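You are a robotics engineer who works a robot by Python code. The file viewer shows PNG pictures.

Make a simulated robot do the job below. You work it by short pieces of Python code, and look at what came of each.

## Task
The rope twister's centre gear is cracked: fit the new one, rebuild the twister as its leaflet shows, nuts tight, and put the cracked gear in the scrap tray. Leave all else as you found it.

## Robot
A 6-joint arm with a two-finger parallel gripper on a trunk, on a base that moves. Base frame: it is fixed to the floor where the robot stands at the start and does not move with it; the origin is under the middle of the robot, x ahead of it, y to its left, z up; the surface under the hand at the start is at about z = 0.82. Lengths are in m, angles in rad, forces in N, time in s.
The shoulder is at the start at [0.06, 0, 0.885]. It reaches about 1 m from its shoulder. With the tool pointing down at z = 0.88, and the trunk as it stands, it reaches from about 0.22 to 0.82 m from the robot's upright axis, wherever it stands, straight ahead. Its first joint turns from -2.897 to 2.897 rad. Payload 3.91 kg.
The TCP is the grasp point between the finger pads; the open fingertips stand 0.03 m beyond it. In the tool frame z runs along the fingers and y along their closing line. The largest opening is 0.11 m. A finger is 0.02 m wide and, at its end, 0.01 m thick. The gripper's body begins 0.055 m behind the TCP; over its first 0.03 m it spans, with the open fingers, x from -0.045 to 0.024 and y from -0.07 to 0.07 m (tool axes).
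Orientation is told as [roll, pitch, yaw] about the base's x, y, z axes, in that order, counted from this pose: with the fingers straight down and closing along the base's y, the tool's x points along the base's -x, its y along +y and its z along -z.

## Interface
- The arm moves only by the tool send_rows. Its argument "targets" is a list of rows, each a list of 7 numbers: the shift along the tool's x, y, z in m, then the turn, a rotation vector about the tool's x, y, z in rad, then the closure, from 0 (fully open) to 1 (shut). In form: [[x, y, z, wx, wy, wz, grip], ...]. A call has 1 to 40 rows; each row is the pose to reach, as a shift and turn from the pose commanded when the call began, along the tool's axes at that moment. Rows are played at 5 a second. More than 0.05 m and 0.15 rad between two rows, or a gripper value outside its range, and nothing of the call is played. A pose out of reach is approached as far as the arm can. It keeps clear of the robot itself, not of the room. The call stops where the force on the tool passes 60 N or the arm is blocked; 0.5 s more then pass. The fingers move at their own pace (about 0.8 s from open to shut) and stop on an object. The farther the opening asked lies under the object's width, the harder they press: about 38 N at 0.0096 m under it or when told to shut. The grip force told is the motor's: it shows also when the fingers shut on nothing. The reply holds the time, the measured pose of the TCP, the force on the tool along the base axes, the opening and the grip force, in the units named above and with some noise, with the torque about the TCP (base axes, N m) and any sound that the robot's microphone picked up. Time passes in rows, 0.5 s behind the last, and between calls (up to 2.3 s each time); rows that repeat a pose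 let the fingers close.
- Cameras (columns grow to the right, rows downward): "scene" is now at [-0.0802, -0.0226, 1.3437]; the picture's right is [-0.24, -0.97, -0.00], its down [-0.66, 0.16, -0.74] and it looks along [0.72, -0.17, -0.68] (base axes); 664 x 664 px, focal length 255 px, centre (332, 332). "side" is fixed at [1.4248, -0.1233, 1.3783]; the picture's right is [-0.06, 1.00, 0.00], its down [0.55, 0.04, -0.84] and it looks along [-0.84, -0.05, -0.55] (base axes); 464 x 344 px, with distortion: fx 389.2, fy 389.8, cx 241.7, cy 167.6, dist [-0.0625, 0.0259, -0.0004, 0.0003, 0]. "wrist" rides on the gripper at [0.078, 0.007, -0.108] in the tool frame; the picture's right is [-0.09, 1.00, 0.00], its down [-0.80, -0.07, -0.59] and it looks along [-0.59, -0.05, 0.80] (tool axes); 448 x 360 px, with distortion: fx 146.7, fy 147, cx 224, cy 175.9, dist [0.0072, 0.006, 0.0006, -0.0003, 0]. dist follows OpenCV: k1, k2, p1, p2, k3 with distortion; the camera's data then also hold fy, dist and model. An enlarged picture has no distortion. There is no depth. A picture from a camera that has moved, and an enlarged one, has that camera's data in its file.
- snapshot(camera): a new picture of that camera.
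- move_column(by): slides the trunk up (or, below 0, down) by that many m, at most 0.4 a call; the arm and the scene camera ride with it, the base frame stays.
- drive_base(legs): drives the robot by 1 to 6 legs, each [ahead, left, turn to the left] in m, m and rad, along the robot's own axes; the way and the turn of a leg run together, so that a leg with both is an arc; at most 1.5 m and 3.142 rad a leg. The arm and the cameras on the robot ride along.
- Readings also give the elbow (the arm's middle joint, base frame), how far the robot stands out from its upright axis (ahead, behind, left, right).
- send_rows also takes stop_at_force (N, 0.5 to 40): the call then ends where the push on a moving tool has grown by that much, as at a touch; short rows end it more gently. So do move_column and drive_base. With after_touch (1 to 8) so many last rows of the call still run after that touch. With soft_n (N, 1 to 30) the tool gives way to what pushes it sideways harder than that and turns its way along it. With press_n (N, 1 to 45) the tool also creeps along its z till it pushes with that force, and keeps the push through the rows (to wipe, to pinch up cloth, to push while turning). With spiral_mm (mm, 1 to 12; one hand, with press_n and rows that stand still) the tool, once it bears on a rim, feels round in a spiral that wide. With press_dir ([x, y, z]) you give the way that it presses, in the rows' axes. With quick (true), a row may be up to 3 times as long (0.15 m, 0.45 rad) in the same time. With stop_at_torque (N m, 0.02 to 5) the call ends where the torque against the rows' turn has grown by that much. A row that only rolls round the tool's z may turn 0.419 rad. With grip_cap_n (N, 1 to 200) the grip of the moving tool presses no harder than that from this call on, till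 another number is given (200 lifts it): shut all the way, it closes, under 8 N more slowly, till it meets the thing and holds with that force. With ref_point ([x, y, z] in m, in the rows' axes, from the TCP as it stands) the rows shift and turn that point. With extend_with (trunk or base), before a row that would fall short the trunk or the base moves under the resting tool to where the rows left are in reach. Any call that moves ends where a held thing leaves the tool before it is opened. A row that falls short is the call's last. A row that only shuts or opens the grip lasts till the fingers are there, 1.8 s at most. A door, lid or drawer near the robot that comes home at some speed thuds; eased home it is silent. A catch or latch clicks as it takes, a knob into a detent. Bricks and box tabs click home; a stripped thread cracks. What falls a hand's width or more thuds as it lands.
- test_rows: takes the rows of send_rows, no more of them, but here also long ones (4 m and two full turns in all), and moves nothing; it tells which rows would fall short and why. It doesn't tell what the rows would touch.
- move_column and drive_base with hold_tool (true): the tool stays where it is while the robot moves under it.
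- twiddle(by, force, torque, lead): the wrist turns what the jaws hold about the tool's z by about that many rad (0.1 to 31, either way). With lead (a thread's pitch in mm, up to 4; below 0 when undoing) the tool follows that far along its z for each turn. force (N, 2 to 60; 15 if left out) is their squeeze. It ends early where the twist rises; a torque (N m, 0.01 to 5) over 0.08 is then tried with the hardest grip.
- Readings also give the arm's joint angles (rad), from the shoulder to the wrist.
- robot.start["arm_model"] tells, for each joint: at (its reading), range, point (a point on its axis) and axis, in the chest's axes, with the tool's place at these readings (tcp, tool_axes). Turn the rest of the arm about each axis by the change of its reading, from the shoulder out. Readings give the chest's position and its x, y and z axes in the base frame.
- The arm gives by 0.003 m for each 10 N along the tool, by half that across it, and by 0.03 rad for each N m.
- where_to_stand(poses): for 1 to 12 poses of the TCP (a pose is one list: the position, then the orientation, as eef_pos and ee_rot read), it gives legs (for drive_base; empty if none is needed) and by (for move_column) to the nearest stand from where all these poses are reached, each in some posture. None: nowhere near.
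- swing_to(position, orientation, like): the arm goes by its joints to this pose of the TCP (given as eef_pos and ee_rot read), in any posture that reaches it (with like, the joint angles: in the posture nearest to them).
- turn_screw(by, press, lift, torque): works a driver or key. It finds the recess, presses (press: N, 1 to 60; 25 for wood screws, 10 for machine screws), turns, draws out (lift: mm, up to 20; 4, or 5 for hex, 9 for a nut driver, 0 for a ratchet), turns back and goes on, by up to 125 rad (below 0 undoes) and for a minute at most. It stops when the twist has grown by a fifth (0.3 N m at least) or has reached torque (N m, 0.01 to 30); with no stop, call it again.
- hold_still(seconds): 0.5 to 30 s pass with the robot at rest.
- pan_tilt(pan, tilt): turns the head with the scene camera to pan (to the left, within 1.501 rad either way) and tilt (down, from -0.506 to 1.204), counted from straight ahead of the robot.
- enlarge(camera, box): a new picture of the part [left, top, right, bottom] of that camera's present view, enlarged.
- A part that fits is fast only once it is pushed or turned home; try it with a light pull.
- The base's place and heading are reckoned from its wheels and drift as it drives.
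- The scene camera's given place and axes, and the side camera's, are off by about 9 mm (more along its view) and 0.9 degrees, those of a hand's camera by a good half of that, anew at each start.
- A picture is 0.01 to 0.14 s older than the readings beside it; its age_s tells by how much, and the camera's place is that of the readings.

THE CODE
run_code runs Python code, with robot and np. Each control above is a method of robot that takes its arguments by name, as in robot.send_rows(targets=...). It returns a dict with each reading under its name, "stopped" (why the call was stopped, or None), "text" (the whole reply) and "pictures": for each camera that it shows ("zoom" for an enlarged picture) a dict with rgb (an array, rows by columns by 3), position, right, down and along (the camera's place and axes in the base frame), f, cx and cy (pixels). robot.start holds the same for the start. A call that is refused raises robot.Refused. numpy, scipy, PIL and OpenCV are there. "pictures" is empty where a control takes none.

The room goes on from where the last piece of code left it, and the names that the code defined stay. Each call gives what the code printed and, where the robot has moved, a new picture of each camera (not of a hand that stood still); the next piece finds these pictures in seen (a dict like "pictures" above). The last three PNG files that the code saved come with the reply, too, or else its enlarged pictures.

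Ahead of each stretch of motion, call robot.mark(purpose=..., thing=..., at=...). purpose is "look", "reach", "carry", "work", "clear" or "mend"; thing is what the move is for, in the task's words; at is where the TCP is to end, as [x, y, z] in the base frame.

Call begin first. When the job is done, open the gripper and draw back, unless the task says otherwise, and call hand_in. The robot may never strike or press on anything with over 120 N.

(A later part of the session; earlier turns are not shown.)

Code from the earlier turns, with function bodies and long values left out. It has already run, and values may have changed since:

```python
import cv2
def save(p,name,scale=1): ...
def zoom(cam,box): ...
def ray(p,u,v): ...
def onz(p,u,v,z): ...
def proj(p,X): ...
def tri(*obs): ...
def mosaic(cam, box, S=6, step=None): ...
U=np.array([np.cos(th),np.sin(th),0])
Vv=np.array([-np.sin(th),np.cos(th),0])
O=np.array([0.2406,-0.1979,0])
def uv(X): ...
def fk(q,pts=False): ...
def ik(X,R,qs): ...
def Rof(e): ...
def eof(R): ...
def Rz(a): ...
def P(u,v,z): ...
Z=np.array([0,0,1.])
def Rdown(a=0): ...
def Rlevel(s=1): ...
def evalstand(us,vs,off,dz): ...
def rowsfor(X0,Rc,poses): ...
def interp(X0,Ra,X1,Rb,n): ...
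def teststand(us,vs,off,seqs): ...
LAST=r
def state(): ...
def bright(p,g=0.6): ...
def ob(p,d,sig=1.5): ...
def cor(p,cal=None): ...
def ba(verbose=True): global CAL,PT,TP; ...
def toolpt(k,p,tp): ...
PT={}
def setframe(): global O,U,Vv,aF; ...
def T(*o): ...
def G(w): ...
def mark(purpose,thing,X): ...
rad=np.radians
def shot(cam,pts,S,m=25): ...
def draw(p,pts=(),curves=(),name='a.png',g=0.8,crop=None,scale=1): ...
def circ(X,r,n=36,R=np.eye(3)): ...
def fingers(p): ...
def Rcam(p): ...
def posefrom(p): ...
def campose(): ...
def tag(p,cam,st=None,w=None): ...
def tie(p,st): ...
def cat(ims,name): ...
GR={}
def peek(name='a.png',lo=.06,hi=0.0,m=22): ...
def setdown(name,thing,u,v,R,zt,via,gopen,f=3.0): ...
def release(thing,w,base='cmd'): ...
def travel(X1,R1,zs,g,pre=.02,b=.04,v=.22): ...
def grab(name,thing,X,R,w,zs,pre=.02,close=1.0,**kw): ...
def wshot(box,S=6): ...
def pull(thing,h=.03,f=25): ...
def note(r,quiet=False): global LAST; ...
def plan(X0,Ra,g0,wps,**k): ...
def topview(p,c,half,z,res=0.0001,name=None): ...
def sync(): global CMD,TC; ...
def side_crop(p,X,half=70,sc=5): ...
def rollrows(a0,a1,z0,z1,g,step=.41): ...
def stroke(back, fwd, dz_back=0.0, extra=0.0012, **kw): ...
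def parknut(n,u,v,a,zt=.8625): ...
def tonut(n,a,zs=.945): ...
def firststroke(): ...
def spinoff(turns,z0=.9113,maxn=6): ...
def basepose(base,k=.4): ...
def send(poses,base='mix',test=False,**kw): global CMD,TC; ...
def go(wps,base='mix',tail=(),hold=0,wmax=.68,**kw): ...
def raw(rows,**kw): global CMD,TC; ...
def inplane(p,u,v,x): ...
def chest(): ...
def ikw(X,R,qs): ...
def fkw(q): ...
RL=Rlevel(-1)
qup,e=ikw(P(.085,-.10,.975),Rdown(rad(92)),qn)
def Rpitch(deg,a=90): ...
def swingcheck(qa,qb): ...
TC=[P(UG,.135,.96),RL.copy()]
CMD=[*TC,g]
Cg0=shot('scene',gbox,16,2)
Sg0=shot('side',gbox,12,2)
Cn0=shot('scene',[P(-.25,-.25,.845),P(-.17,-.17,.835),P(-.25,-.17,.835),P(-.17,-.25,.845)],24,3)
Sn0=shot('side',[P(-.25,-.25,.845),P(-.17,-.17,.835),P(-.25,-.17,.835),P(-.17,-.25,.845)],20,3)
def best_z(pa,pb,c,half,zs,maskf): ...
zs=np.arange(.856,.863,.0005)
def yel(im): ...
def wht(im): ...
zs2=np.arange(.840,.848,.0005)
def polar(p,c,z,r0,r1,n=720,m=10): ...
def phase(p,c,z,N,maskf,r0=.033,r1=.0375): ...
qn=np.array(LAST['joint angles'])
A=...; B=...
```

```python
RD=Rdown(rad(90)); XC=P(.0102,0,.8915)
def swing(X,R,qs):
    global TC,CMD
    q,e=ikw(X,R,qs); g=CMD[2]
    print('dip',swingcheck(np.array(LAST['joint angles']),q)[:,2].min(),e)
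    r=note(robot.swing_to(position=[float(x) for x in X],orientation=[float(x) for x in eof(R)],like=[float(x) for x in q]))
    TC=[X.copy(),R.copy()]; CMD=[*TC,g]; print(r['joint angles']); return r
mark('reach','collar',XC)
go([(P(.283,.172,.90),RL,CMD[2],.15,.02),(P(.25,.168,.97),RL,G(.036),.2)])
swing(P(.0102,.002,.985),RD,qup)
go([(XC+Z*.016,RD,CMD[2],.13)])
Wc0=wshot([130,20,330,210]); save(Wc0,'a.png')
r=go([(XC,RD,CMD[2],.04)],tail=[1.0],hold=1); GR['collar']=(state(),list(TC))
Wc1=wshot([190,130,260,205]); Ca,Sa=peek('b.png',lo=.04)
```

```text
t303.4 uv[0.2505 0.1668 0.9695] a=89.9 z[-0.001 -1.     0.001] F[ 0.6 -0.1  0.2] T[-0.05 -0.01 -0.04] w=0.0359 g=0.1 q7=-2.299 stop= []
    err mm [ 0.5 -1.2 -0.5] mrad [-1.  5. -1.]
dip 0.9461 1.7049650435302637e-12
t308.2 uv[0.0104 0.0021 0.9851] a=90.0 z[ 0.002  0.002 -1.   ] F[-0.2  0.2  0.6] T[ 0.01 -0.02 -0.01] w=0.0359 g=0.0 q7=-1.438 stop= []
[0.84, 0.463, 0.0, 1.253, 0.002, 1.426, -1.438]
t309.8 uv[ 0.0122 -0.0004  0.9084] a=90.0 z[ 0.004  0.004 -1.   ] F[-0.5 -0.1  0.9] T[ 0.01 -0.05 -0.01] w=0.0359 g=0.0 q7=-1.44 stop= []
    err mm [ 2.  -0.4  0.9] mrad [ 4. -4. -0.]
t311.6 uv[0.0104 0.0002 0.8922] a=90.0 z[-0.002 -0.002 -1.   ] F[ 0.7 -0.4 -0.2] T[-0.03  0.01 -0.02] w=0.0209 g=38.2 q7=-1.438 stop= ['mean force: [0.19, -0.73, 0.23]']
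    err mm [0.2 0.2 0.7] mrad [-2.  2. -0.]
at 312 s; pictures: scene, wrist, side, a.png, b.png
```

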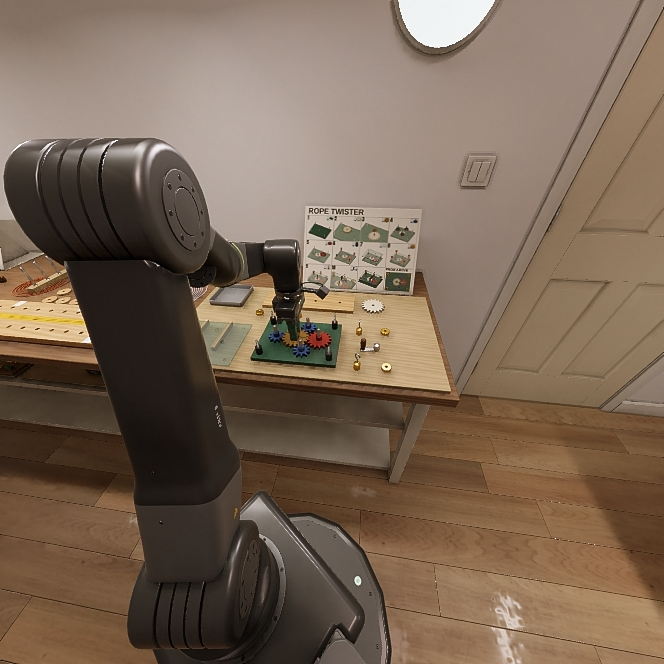

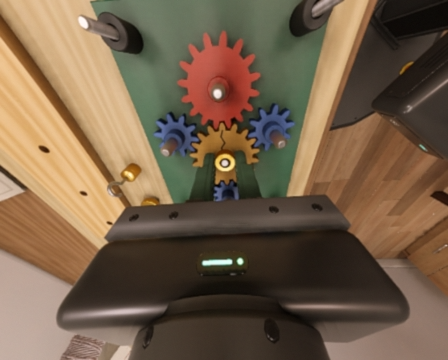

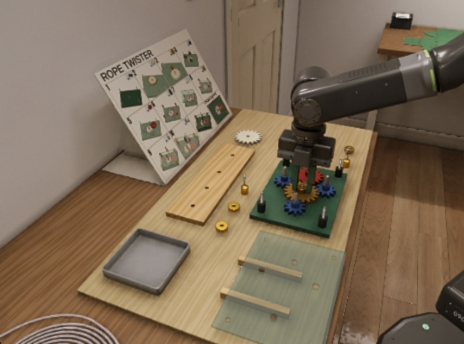

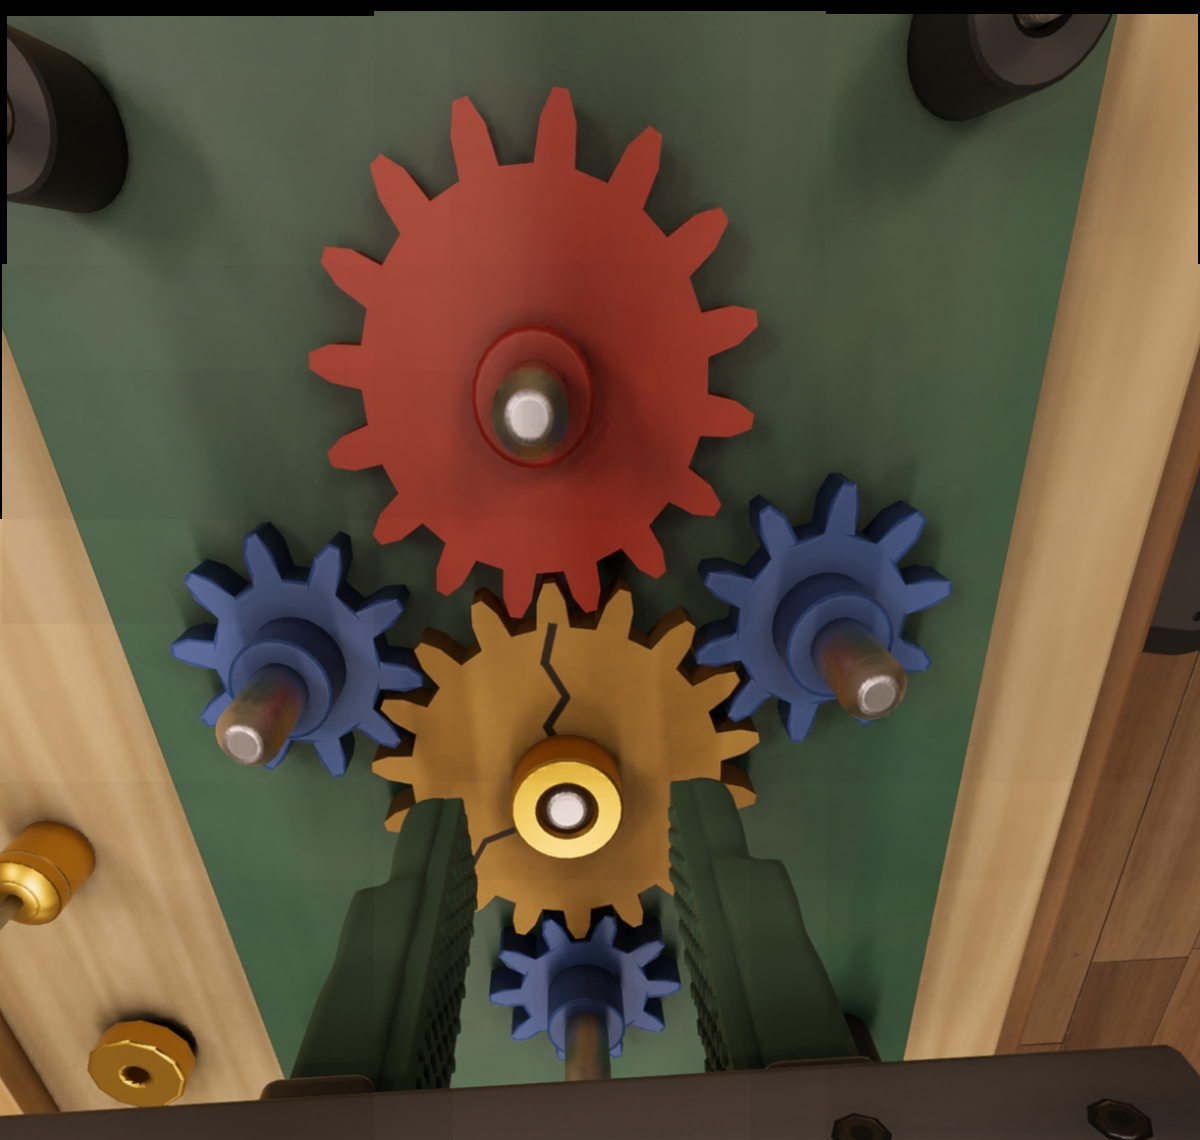

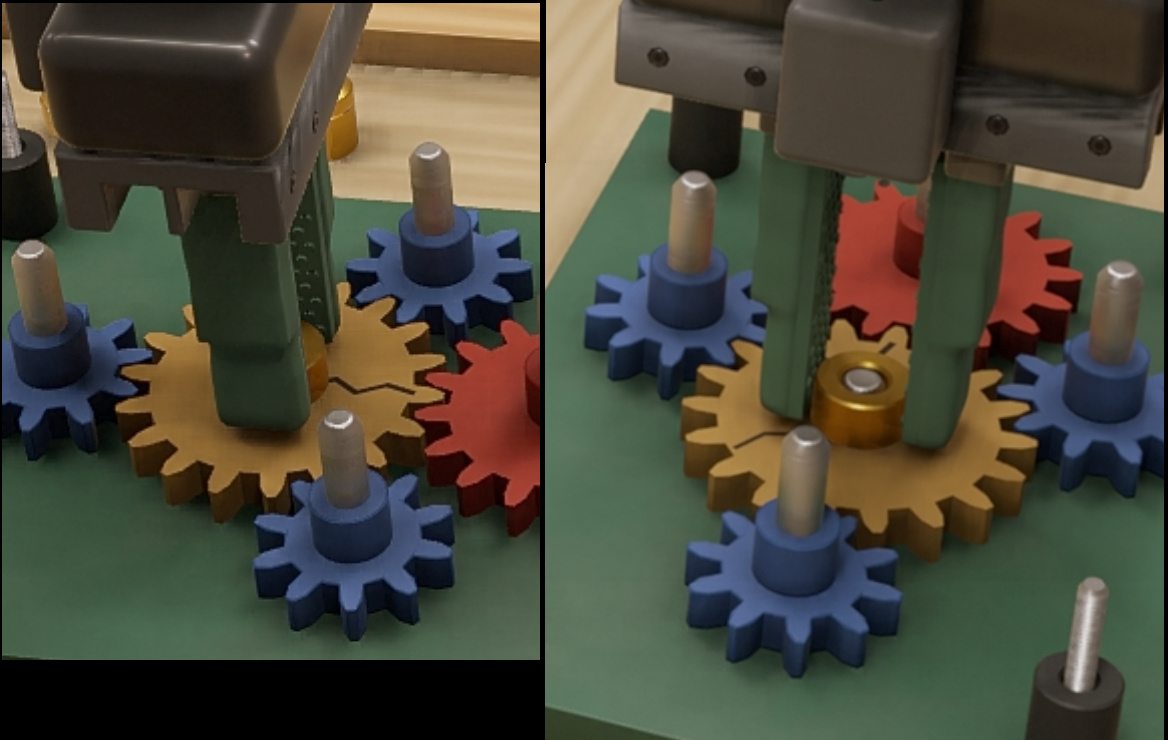

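```python
mark('work','collar',TC[0]+Z*.022)
r=go([(TC[0]+Z*.022,TC[1],1.,.02)],base='tc',stop_at_force=25)
Wc2=wshot([190,130,260,205]); cat([Wc1,Wc2],'a.png'); Ca,Sa=peek('b.png',lo=.06)
```

```text
t313.3 uv[0.0094 0.0007 0.9127] a=90.0 z[-0.002 -0.002 -1.   ] F[-0.3 -0.6 -1.2] T[ 0.    0.   -0.03] w=0.0209 g=38.2 q7=-1.438 stop= []
    err mm [-0.8  0.7 -0.8] mrad [-2.  2. -0.]
at 313 s; pictures: scene, wrist, side, a.png, b.png
```

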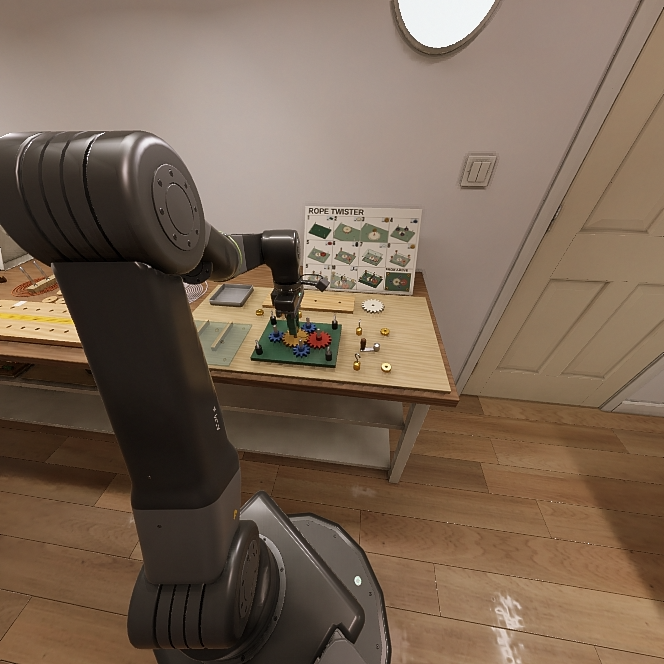

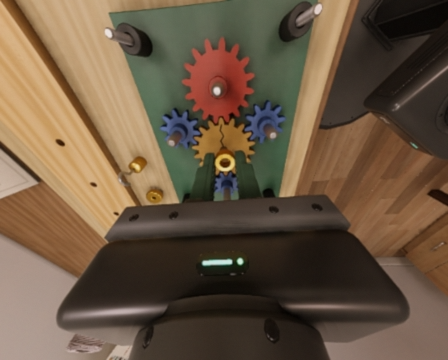

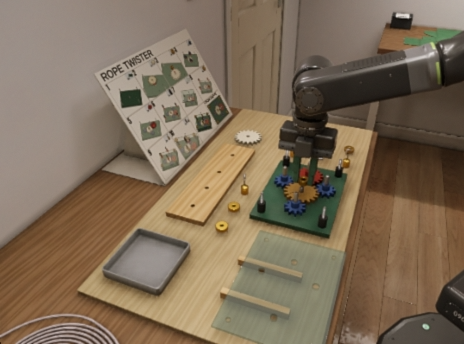

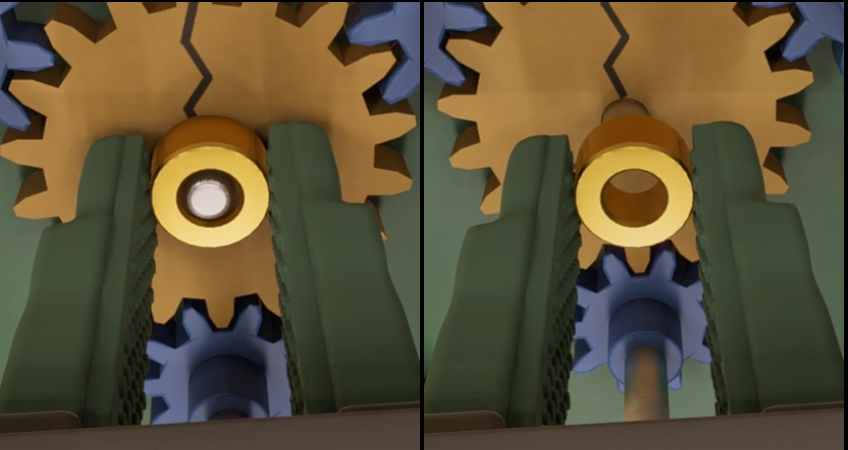

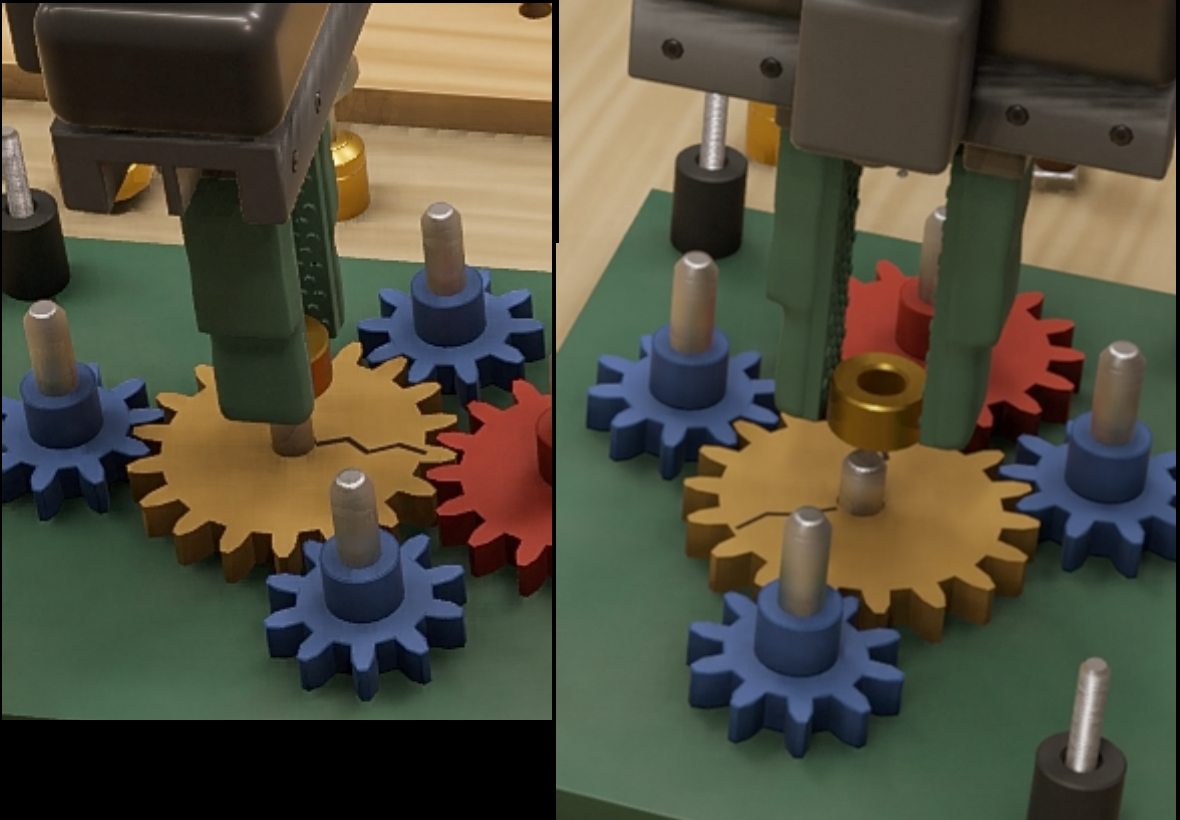

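```python
X=TC[0]
r=setdown('collar','collar',-.045,-.128,RD,.8665,[(P(.0102,0,.945),RD,1.,.15,.015),(P(-.045,-.128,.945),RD,1.,.2,.04)],0)
release('collar',.036)
XG=P(.0102+.009,0,.8815)
mark('reach','cracked gear',XG)
X=TC[0]
go([(X+Z*.075,RD,CMD[2],.18,.02),(P(.0192,0,.942),RD,G(.09),.2,.025),(XG+Z*.018,RD,G(.09),.10)])
Wg0=wshot([140,60,320,210]); save(Wg0,'a.png'); Ca,Sa=peek('b.png',lo=.05,m=28)
```

```text
t315.8 uv[-0.0469 -0.1273  0.8734] a=90.0 z[-0.002 -0.002 -1.   ] F[0.1 0.4 0.5] T[0.   0.02 0.04] w=0.0209 g=37.9 q7=-1.553 stop= []
    err mm [-1.9  0.7  0.9] mrad [-2.  2. -0.]
t317.3 uv[-0.0453 -0.1286  0.8659] a=90.0 z[-0.002 -0.002 -1.   ] F[0.6 0.4 0.7] T[ 0.01 -0.02  0.02] w=0.0209 g=38.2 q7=-1.55 stop=stopped in row 5: the force on the tool changed by as much as was asked; the commanded pos []
    err mm [-0.  -0.7  0. ] mrad [-2.  2. -0.]
t317.9 uv[-0.0454 -0.1286  0.866 ] a=90.0 z[-0.002  0.    -1.   ] F[1.  0.1 0. ] T[-0.01 -0.   -0.02] w=0.0358 g=0.0 q7=-1.552 stop= ['mean force: [0.14, -0.12, -0.15]']
    err mm [-0.1 -0.7  0.1] mrad [ 0.  2. -0.]
t320.3 uv[0.0179 0.0015 0.8989] a=89.9 z[-0.004 -0.004 -1.   ] F[-0.5  0.5 -0.2] T[ 0.02  0.01 -0.02] w=0.0897 g=0.0 q7=-1.415 stop= []
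    err mm [-1.3  1.5 -0.6] mrad [-4.  4. -1.]
at 320 s; pictures: scene, wrist, side, a.png, b.png
```

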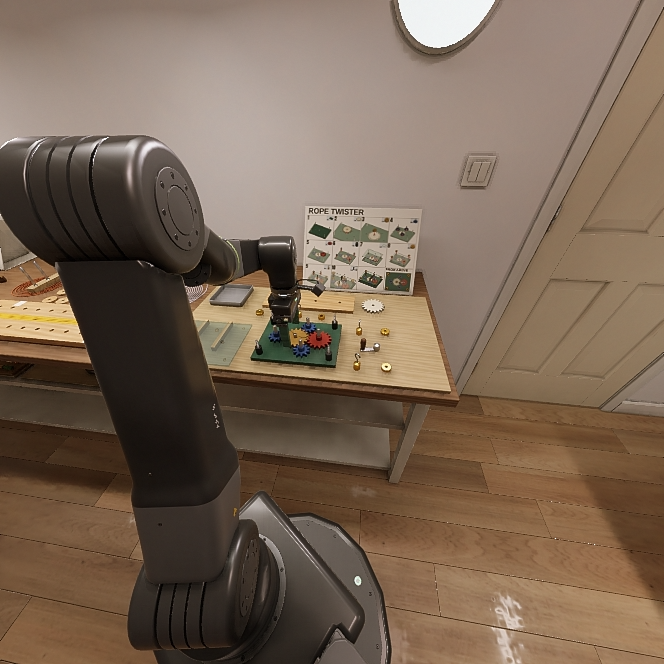

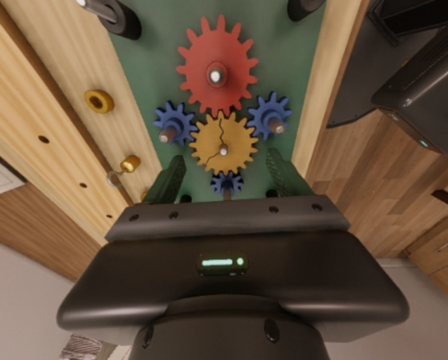

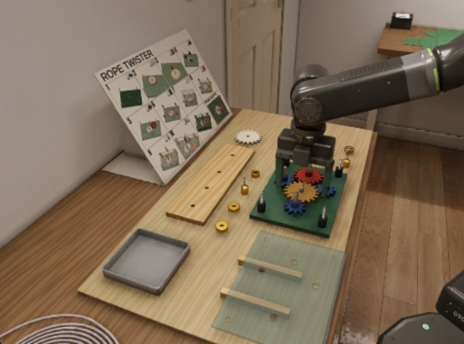

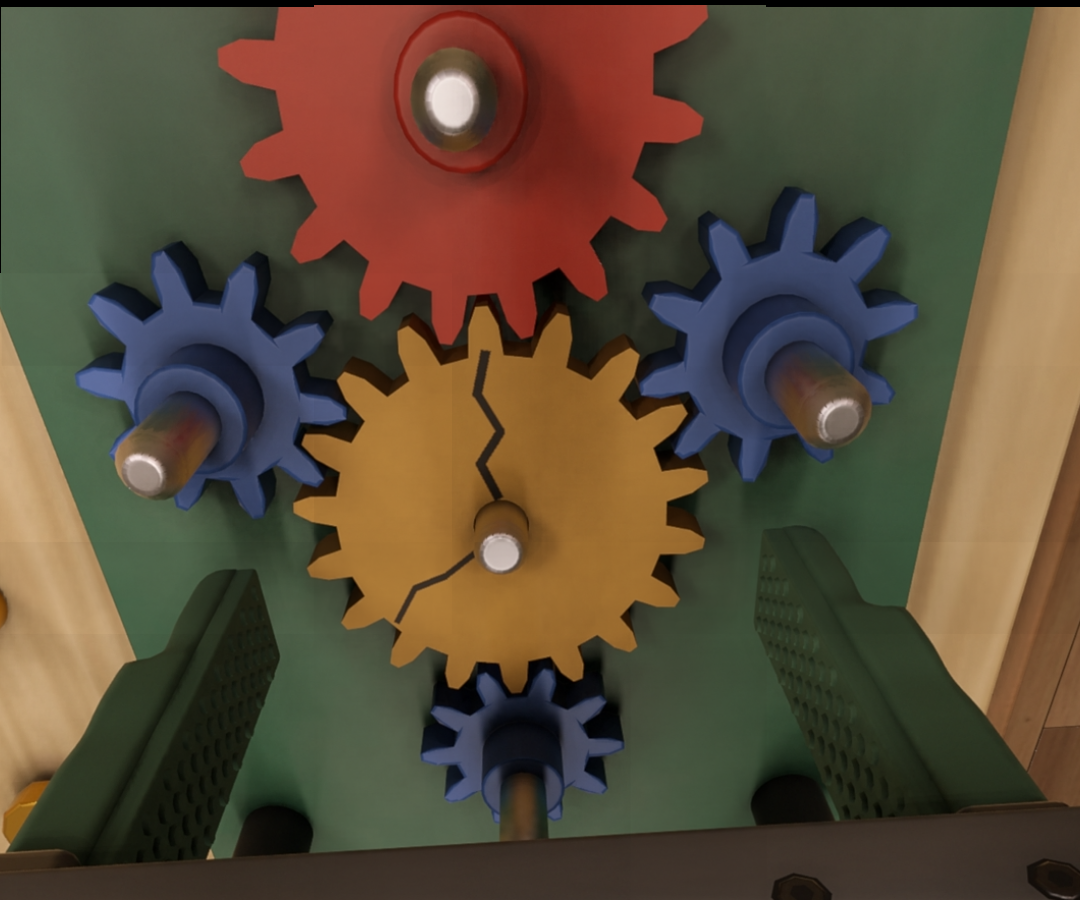

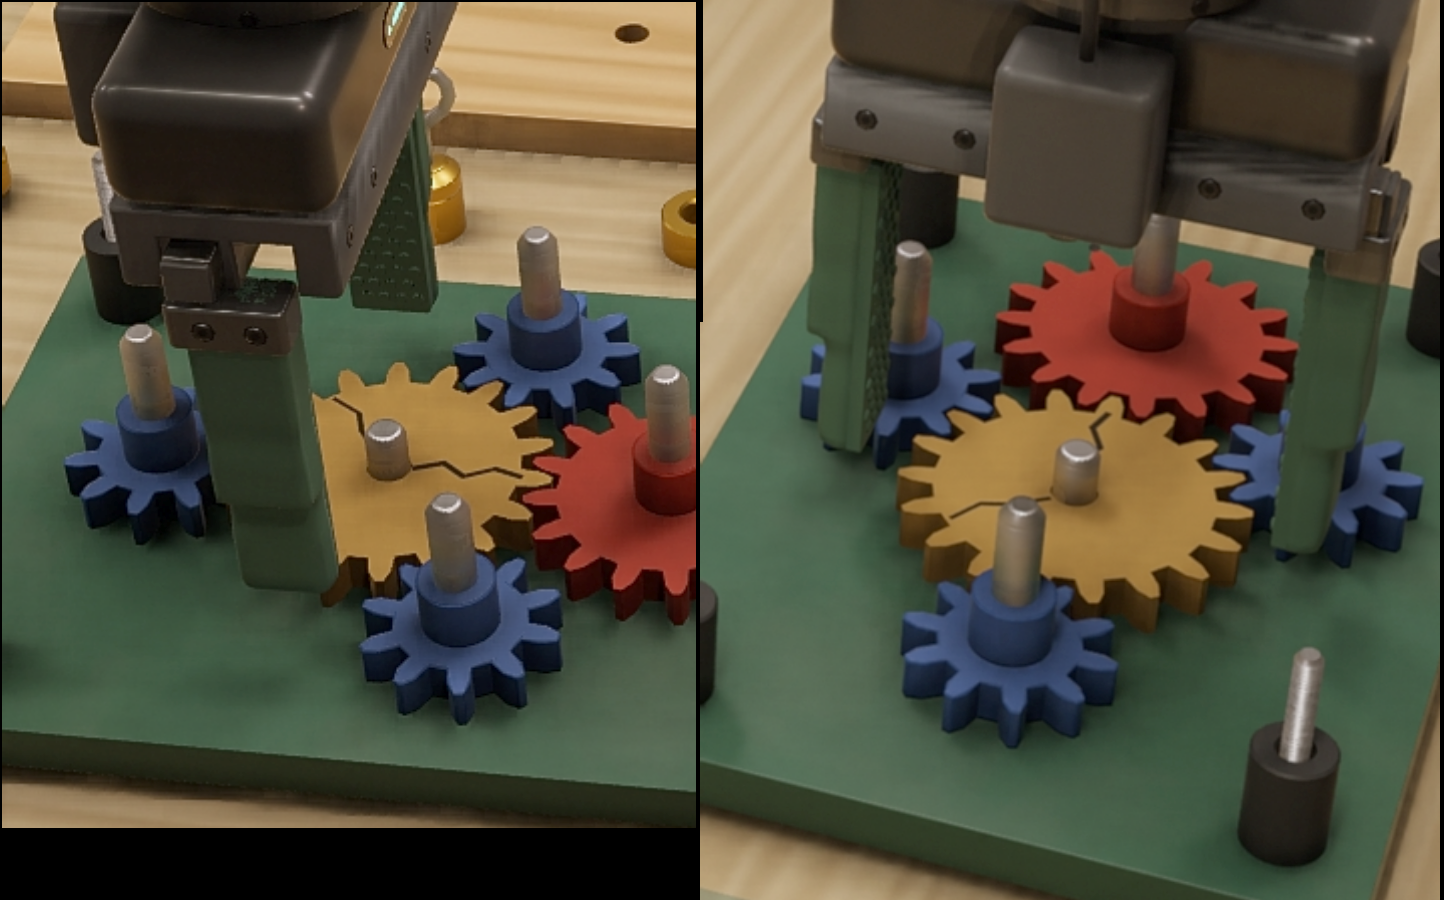

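```python
XG=P(.0192,0,.8805)
r=go([(XG,RD,CMD[2],.025)],stop_at_force=5)
if not r['stopped']:
    r=send([(TC[0],TC[1],G(.070))]*2,'tc')
GR['old']=(state(),list(TC))
Wg1=wshot([140,60,320,210]); save(Wg1,'a.png'); Ca,Sa=peek('b.png',lo=.05,m=28)
```

```text
t321.6 uv[ 0.0195 -0.0009  0.8801] a=90.0 z[ 0.004  0.002 -1.   ] F[ 0.3 -0.5 -1.3] T[ 0.01 -0.02  0.  ] w=0.0897 g=0.0 q7=-1.421 stop= []
    err mm [ 0.3 -0.9 -0.4] mrad [ 2. -4. -0.]
t322.6 uv[ 0.0195 -0.0006  0.8806] a=90.0 z[ 0.002  0.002 -1.   ] F[ 0.   0.3 -0.6] T[0.   0.03 0.  ] w=0.0759 g=24.7 q7=-1.419 stop= ['mean force: [-0.01, -0.28, -0.27]']
    err mm [ 0.3 -0.6  0.1] mrad [ 2. -2. -0.]
at 323 s; pictures: scene, wrist, side, a.png, b.png
```

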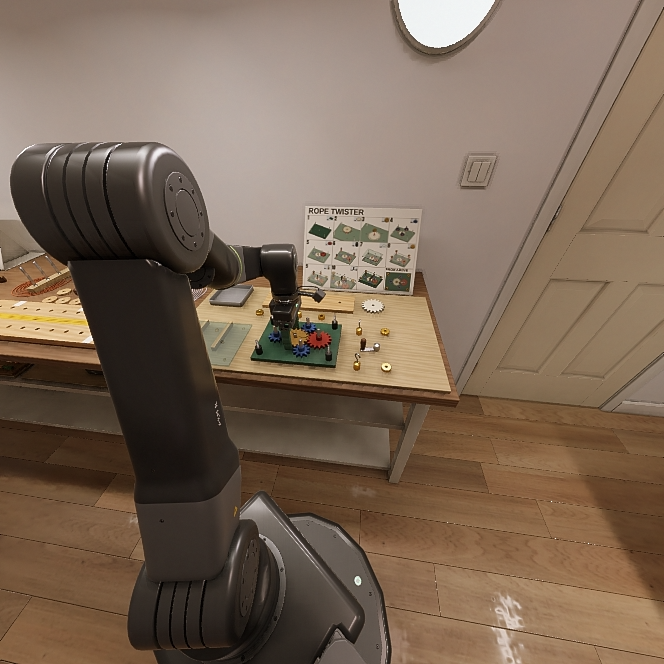

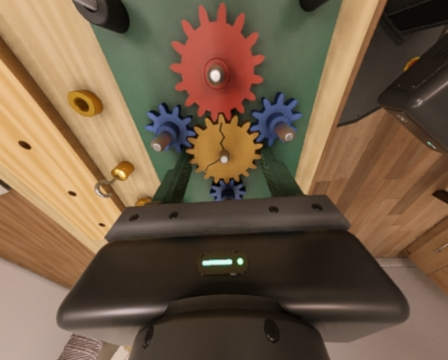

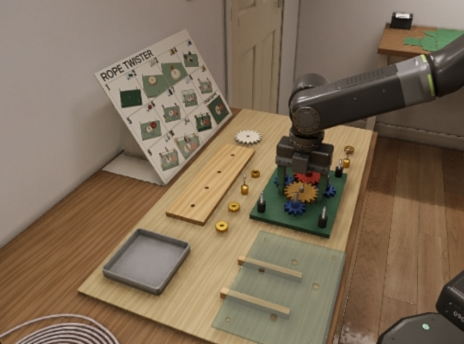

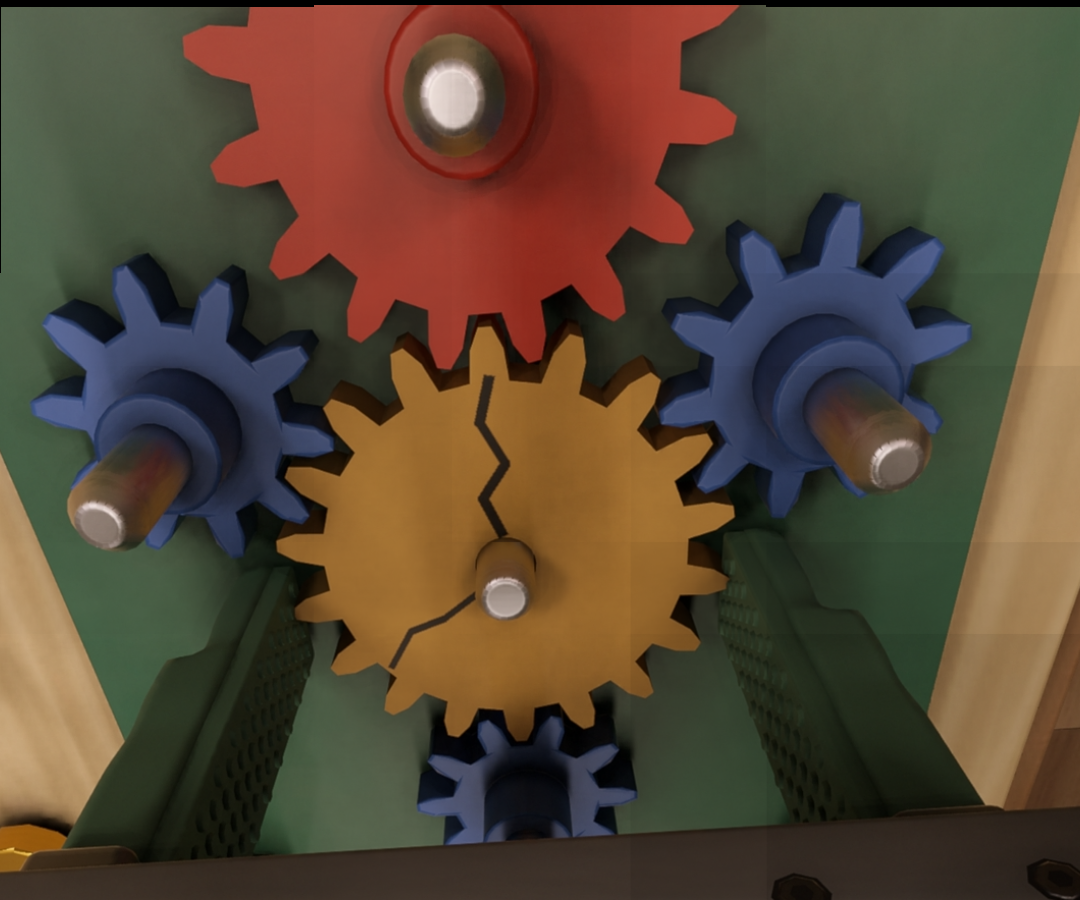

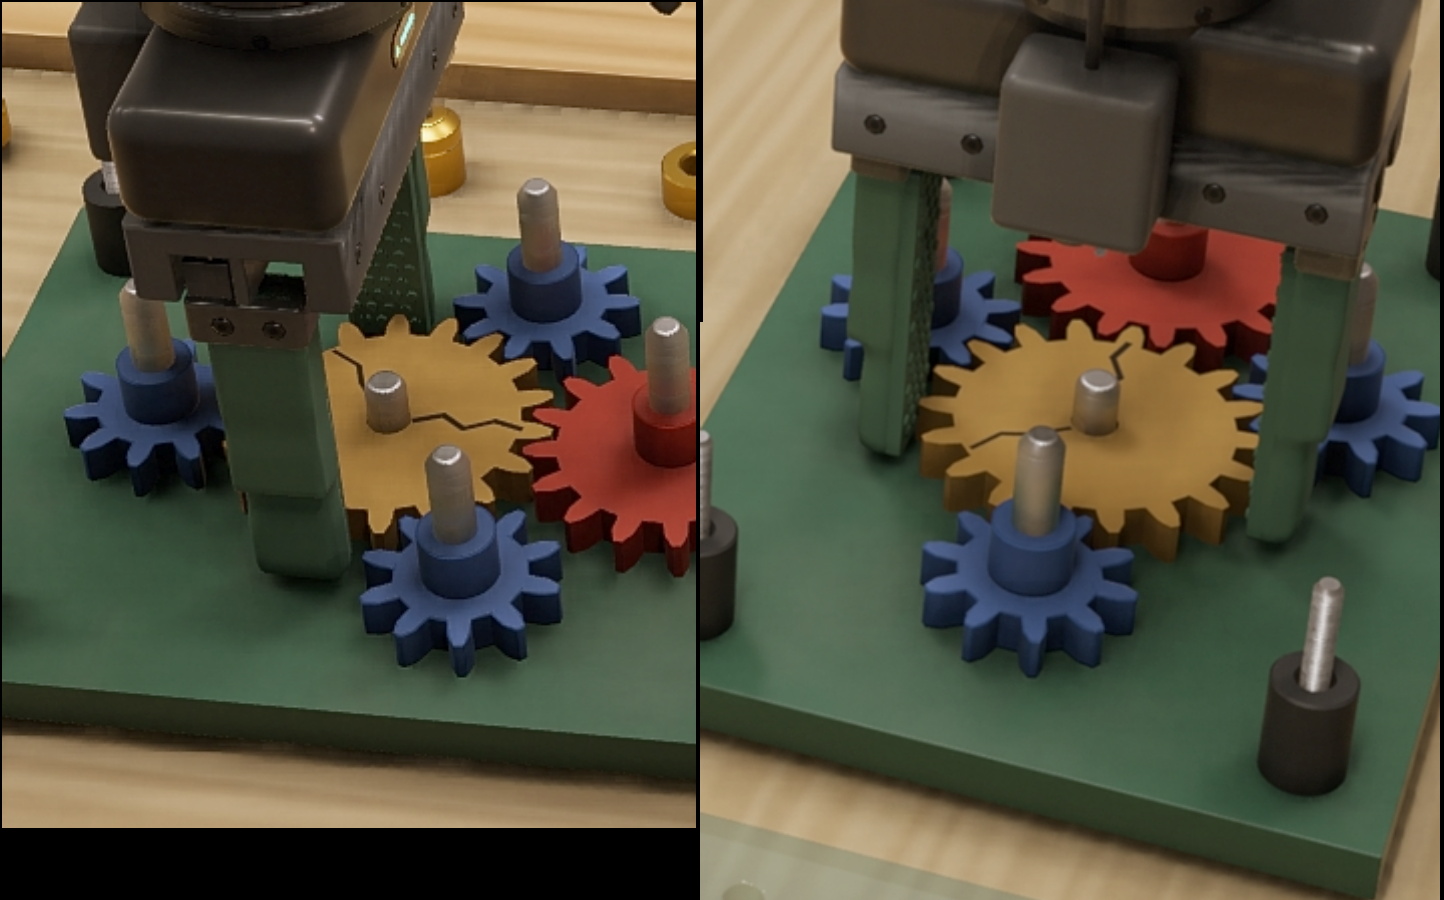

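```python
mark('work','cracked gear',TC[0]+Z*.03)
X0,Rc=basepose('mix',.6)
poses=[(X0,RD,1.0)]+plan(X0,RD,1.0,[(X0+Z*.03,RD,1.0,.015)])
r=send(poses,'tc',stop_at_force=8)
Wg2=wshot([140,60,320,210]); save(Wg2,'a.png'); Ca,Sa=peek('b.png',lo=.07,m=28)
```

```text
t325.4 uv[ 0.0194 -0.0021  0.912 ] a=90.0 z[ 0.002  0.003 -1.   ] F[-0.4  0.3  0.3] T[ 0.01 -0.02  0.  ] w=0.0761 g=37.6 q7=-1.421 stop= []
    err mm [ 0.1 -1.7  1.4] mrad [ 3. -2. -0.]
at 325 s; pictures: scene, wrist, side, a.png, b.png
```

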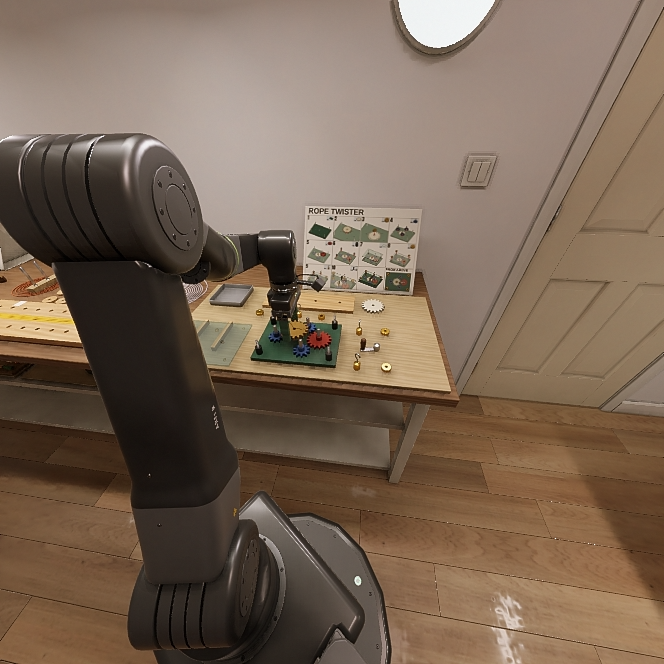

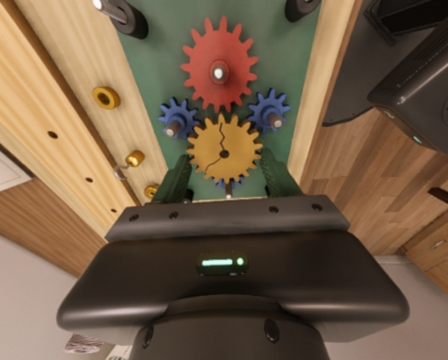

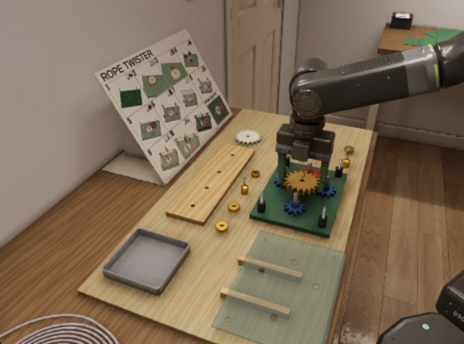

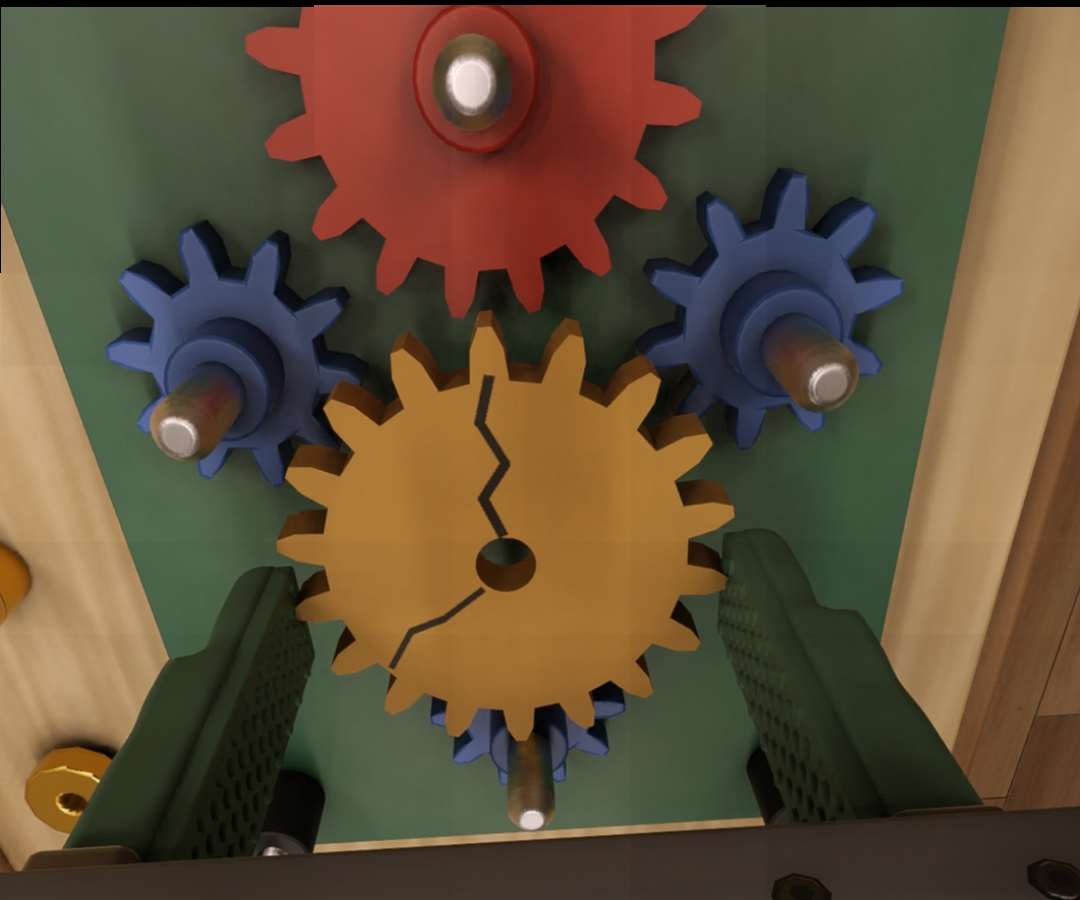

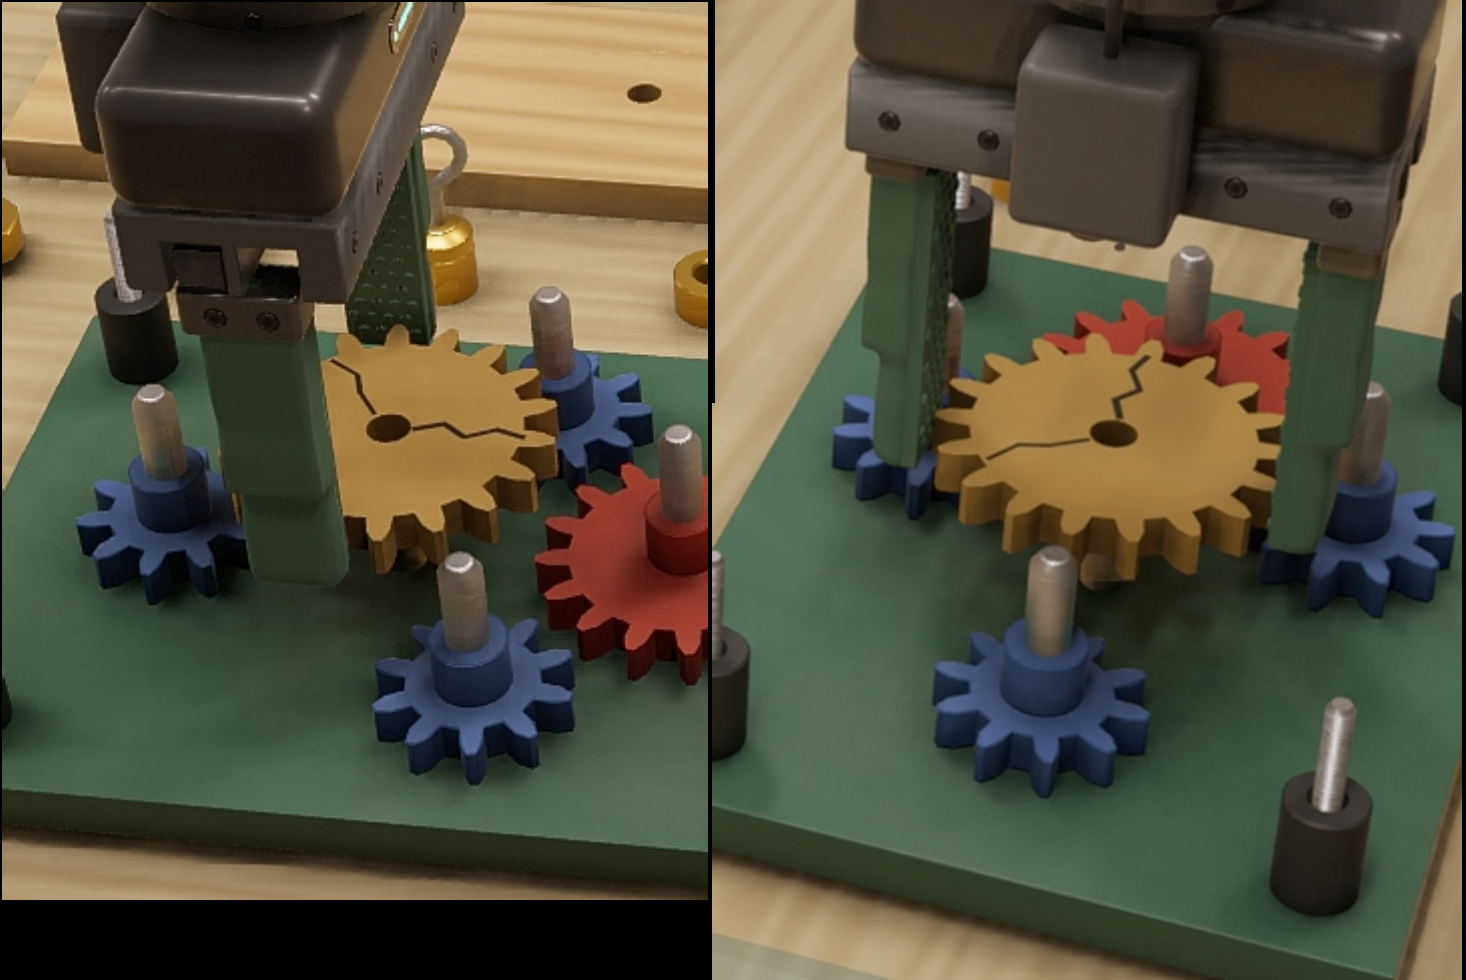

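```python
tb=[P(.22,-.29,.83),P(.38,-.13,.83),P(.38,-.29,.87),P(.22,-.13,.83),P(.22,-.29,.87)]
St=shot('side',tb,7,4); Ct=shot('scene',tb,16,3)
sq=lambda z,h,c=(.30,-.21):[P(c[0]+a*h,c[1]+b*h,z) for t in np.linspace(-1,1,15) for a,b in((t,1),(t,-1),(1,t),(-1,t))]
draw(St,curves=[sq(.854,.06)],name='a.png'); draw(Ct,curves=[sq(.854,.06)],name='b.png')
print('shoulder',uv(fkw(np.array(LAST['joint angles']))[2][1]))
for a in(45,90,135):
    Rt=Rdown(rad(a))
    go([(P(.0192,0,.945),RD,1.,.15,.015),(P(.15,-.09,.94),Rt,1.,.2,.04),(P(.295,-.205,.905),Rt,1.,.2,.02),(P(.295,-.205,.866),Rt,1.,.1)],test=True)
go([(P(.0192,0,.945),RD,1.,.15,.015),(P(-.15,-.17,.93),RD,1.,.2,.04),(P(-.1995,-.208,.89),RD,1.,.2,.02),(P(-.1995,-.208,.866),RD,1.,.1)],test=True)
```

```text
shoulder [0.0097 0.5039 0.8857]
15 every row is in reach
13 every row is in reach
15 every row is in reach
12 every row is in reach
at 325 s; pictures: scene, wrist, side, a.png, b.png
```

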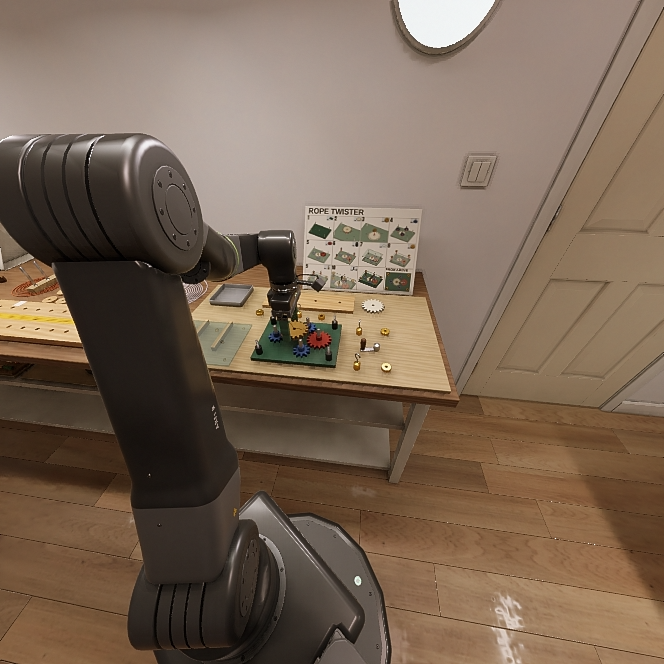

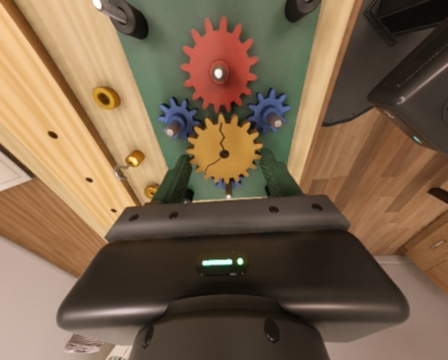

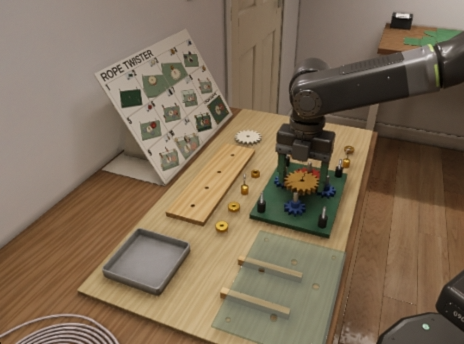

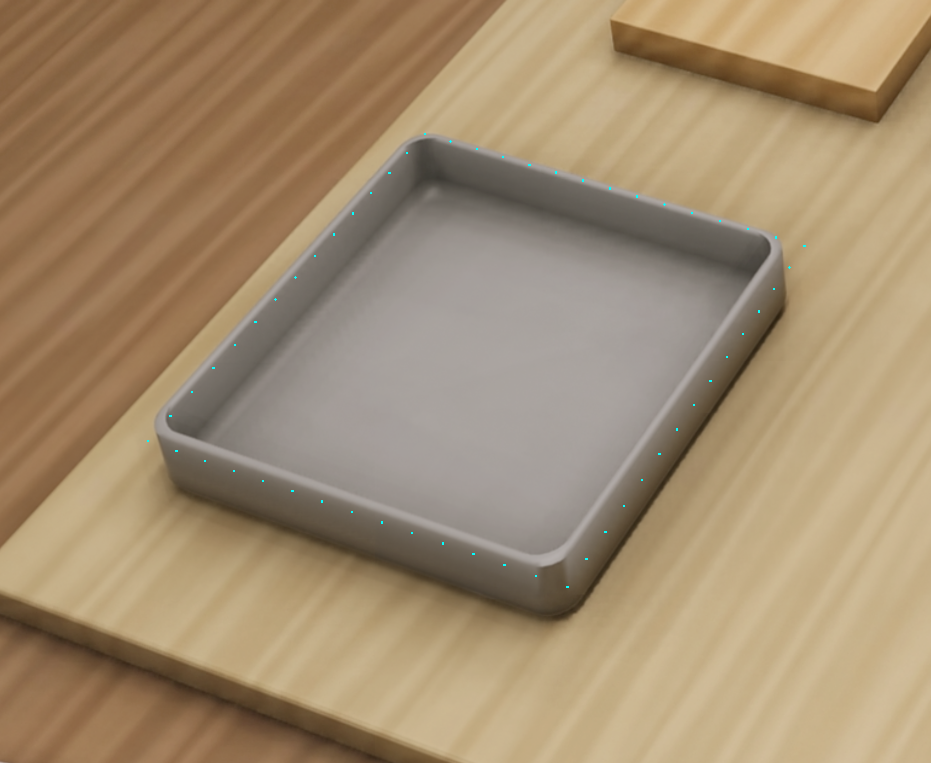

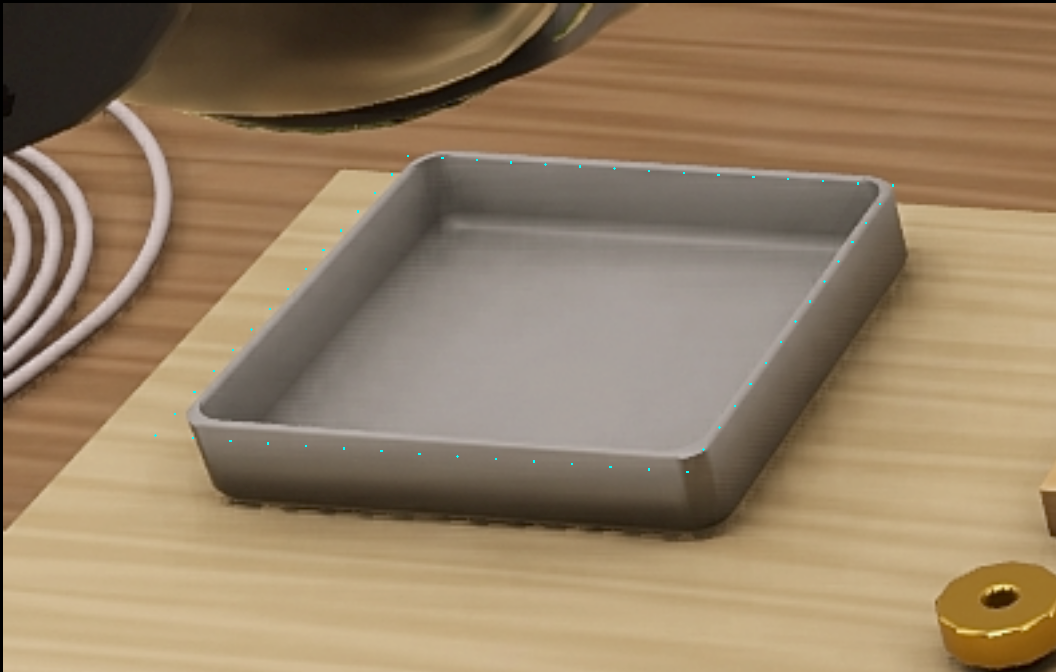

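```python
Rt=Rdown(rad(132)); XT=P(.299,-.207,.8675)
mark('carry','cracked gear',XT)
go([(P(.0192,0,.948),RD,1.,.12,.015),(P(.17,-.11,.945),Rdown(rad(115)),1.,.2,.04),(P(.299,-.207,.912),Rt,1.,.16,.02),(XT+Z*.012,Rt,1.,.08)])
print(LAST['joint angles'],LAST['trunk travel left (down, up)'])
St=shot('side',tb,7,4); save(St,'a.png')
```

```text
t329.2 uv[ 0.291  -0.1998  0.9089] a=131.1 z[-0.003 -0.003 -1.   ] F[ 0.4 -0.3 -0.1] T[ 0.03 -0.01  0.04] w=0.0761 g=37.7 q7=-1.822 stop= ['out of reach, approached as far as the arm can: row 13 (row 13: joint 3 at its end (1 is at the shoulder); short by 0.01 m and 0.017 rad)']
    err mm [-8.   7.2 29.4] mrad [ -3.   3. -15.]
[0.506, 1.248, 0.0, 0.058, -0.003, 1.833, -1.822] [-0.3, 0.24]
at 329 s; pictures: scene, wrist, side, a.png
```

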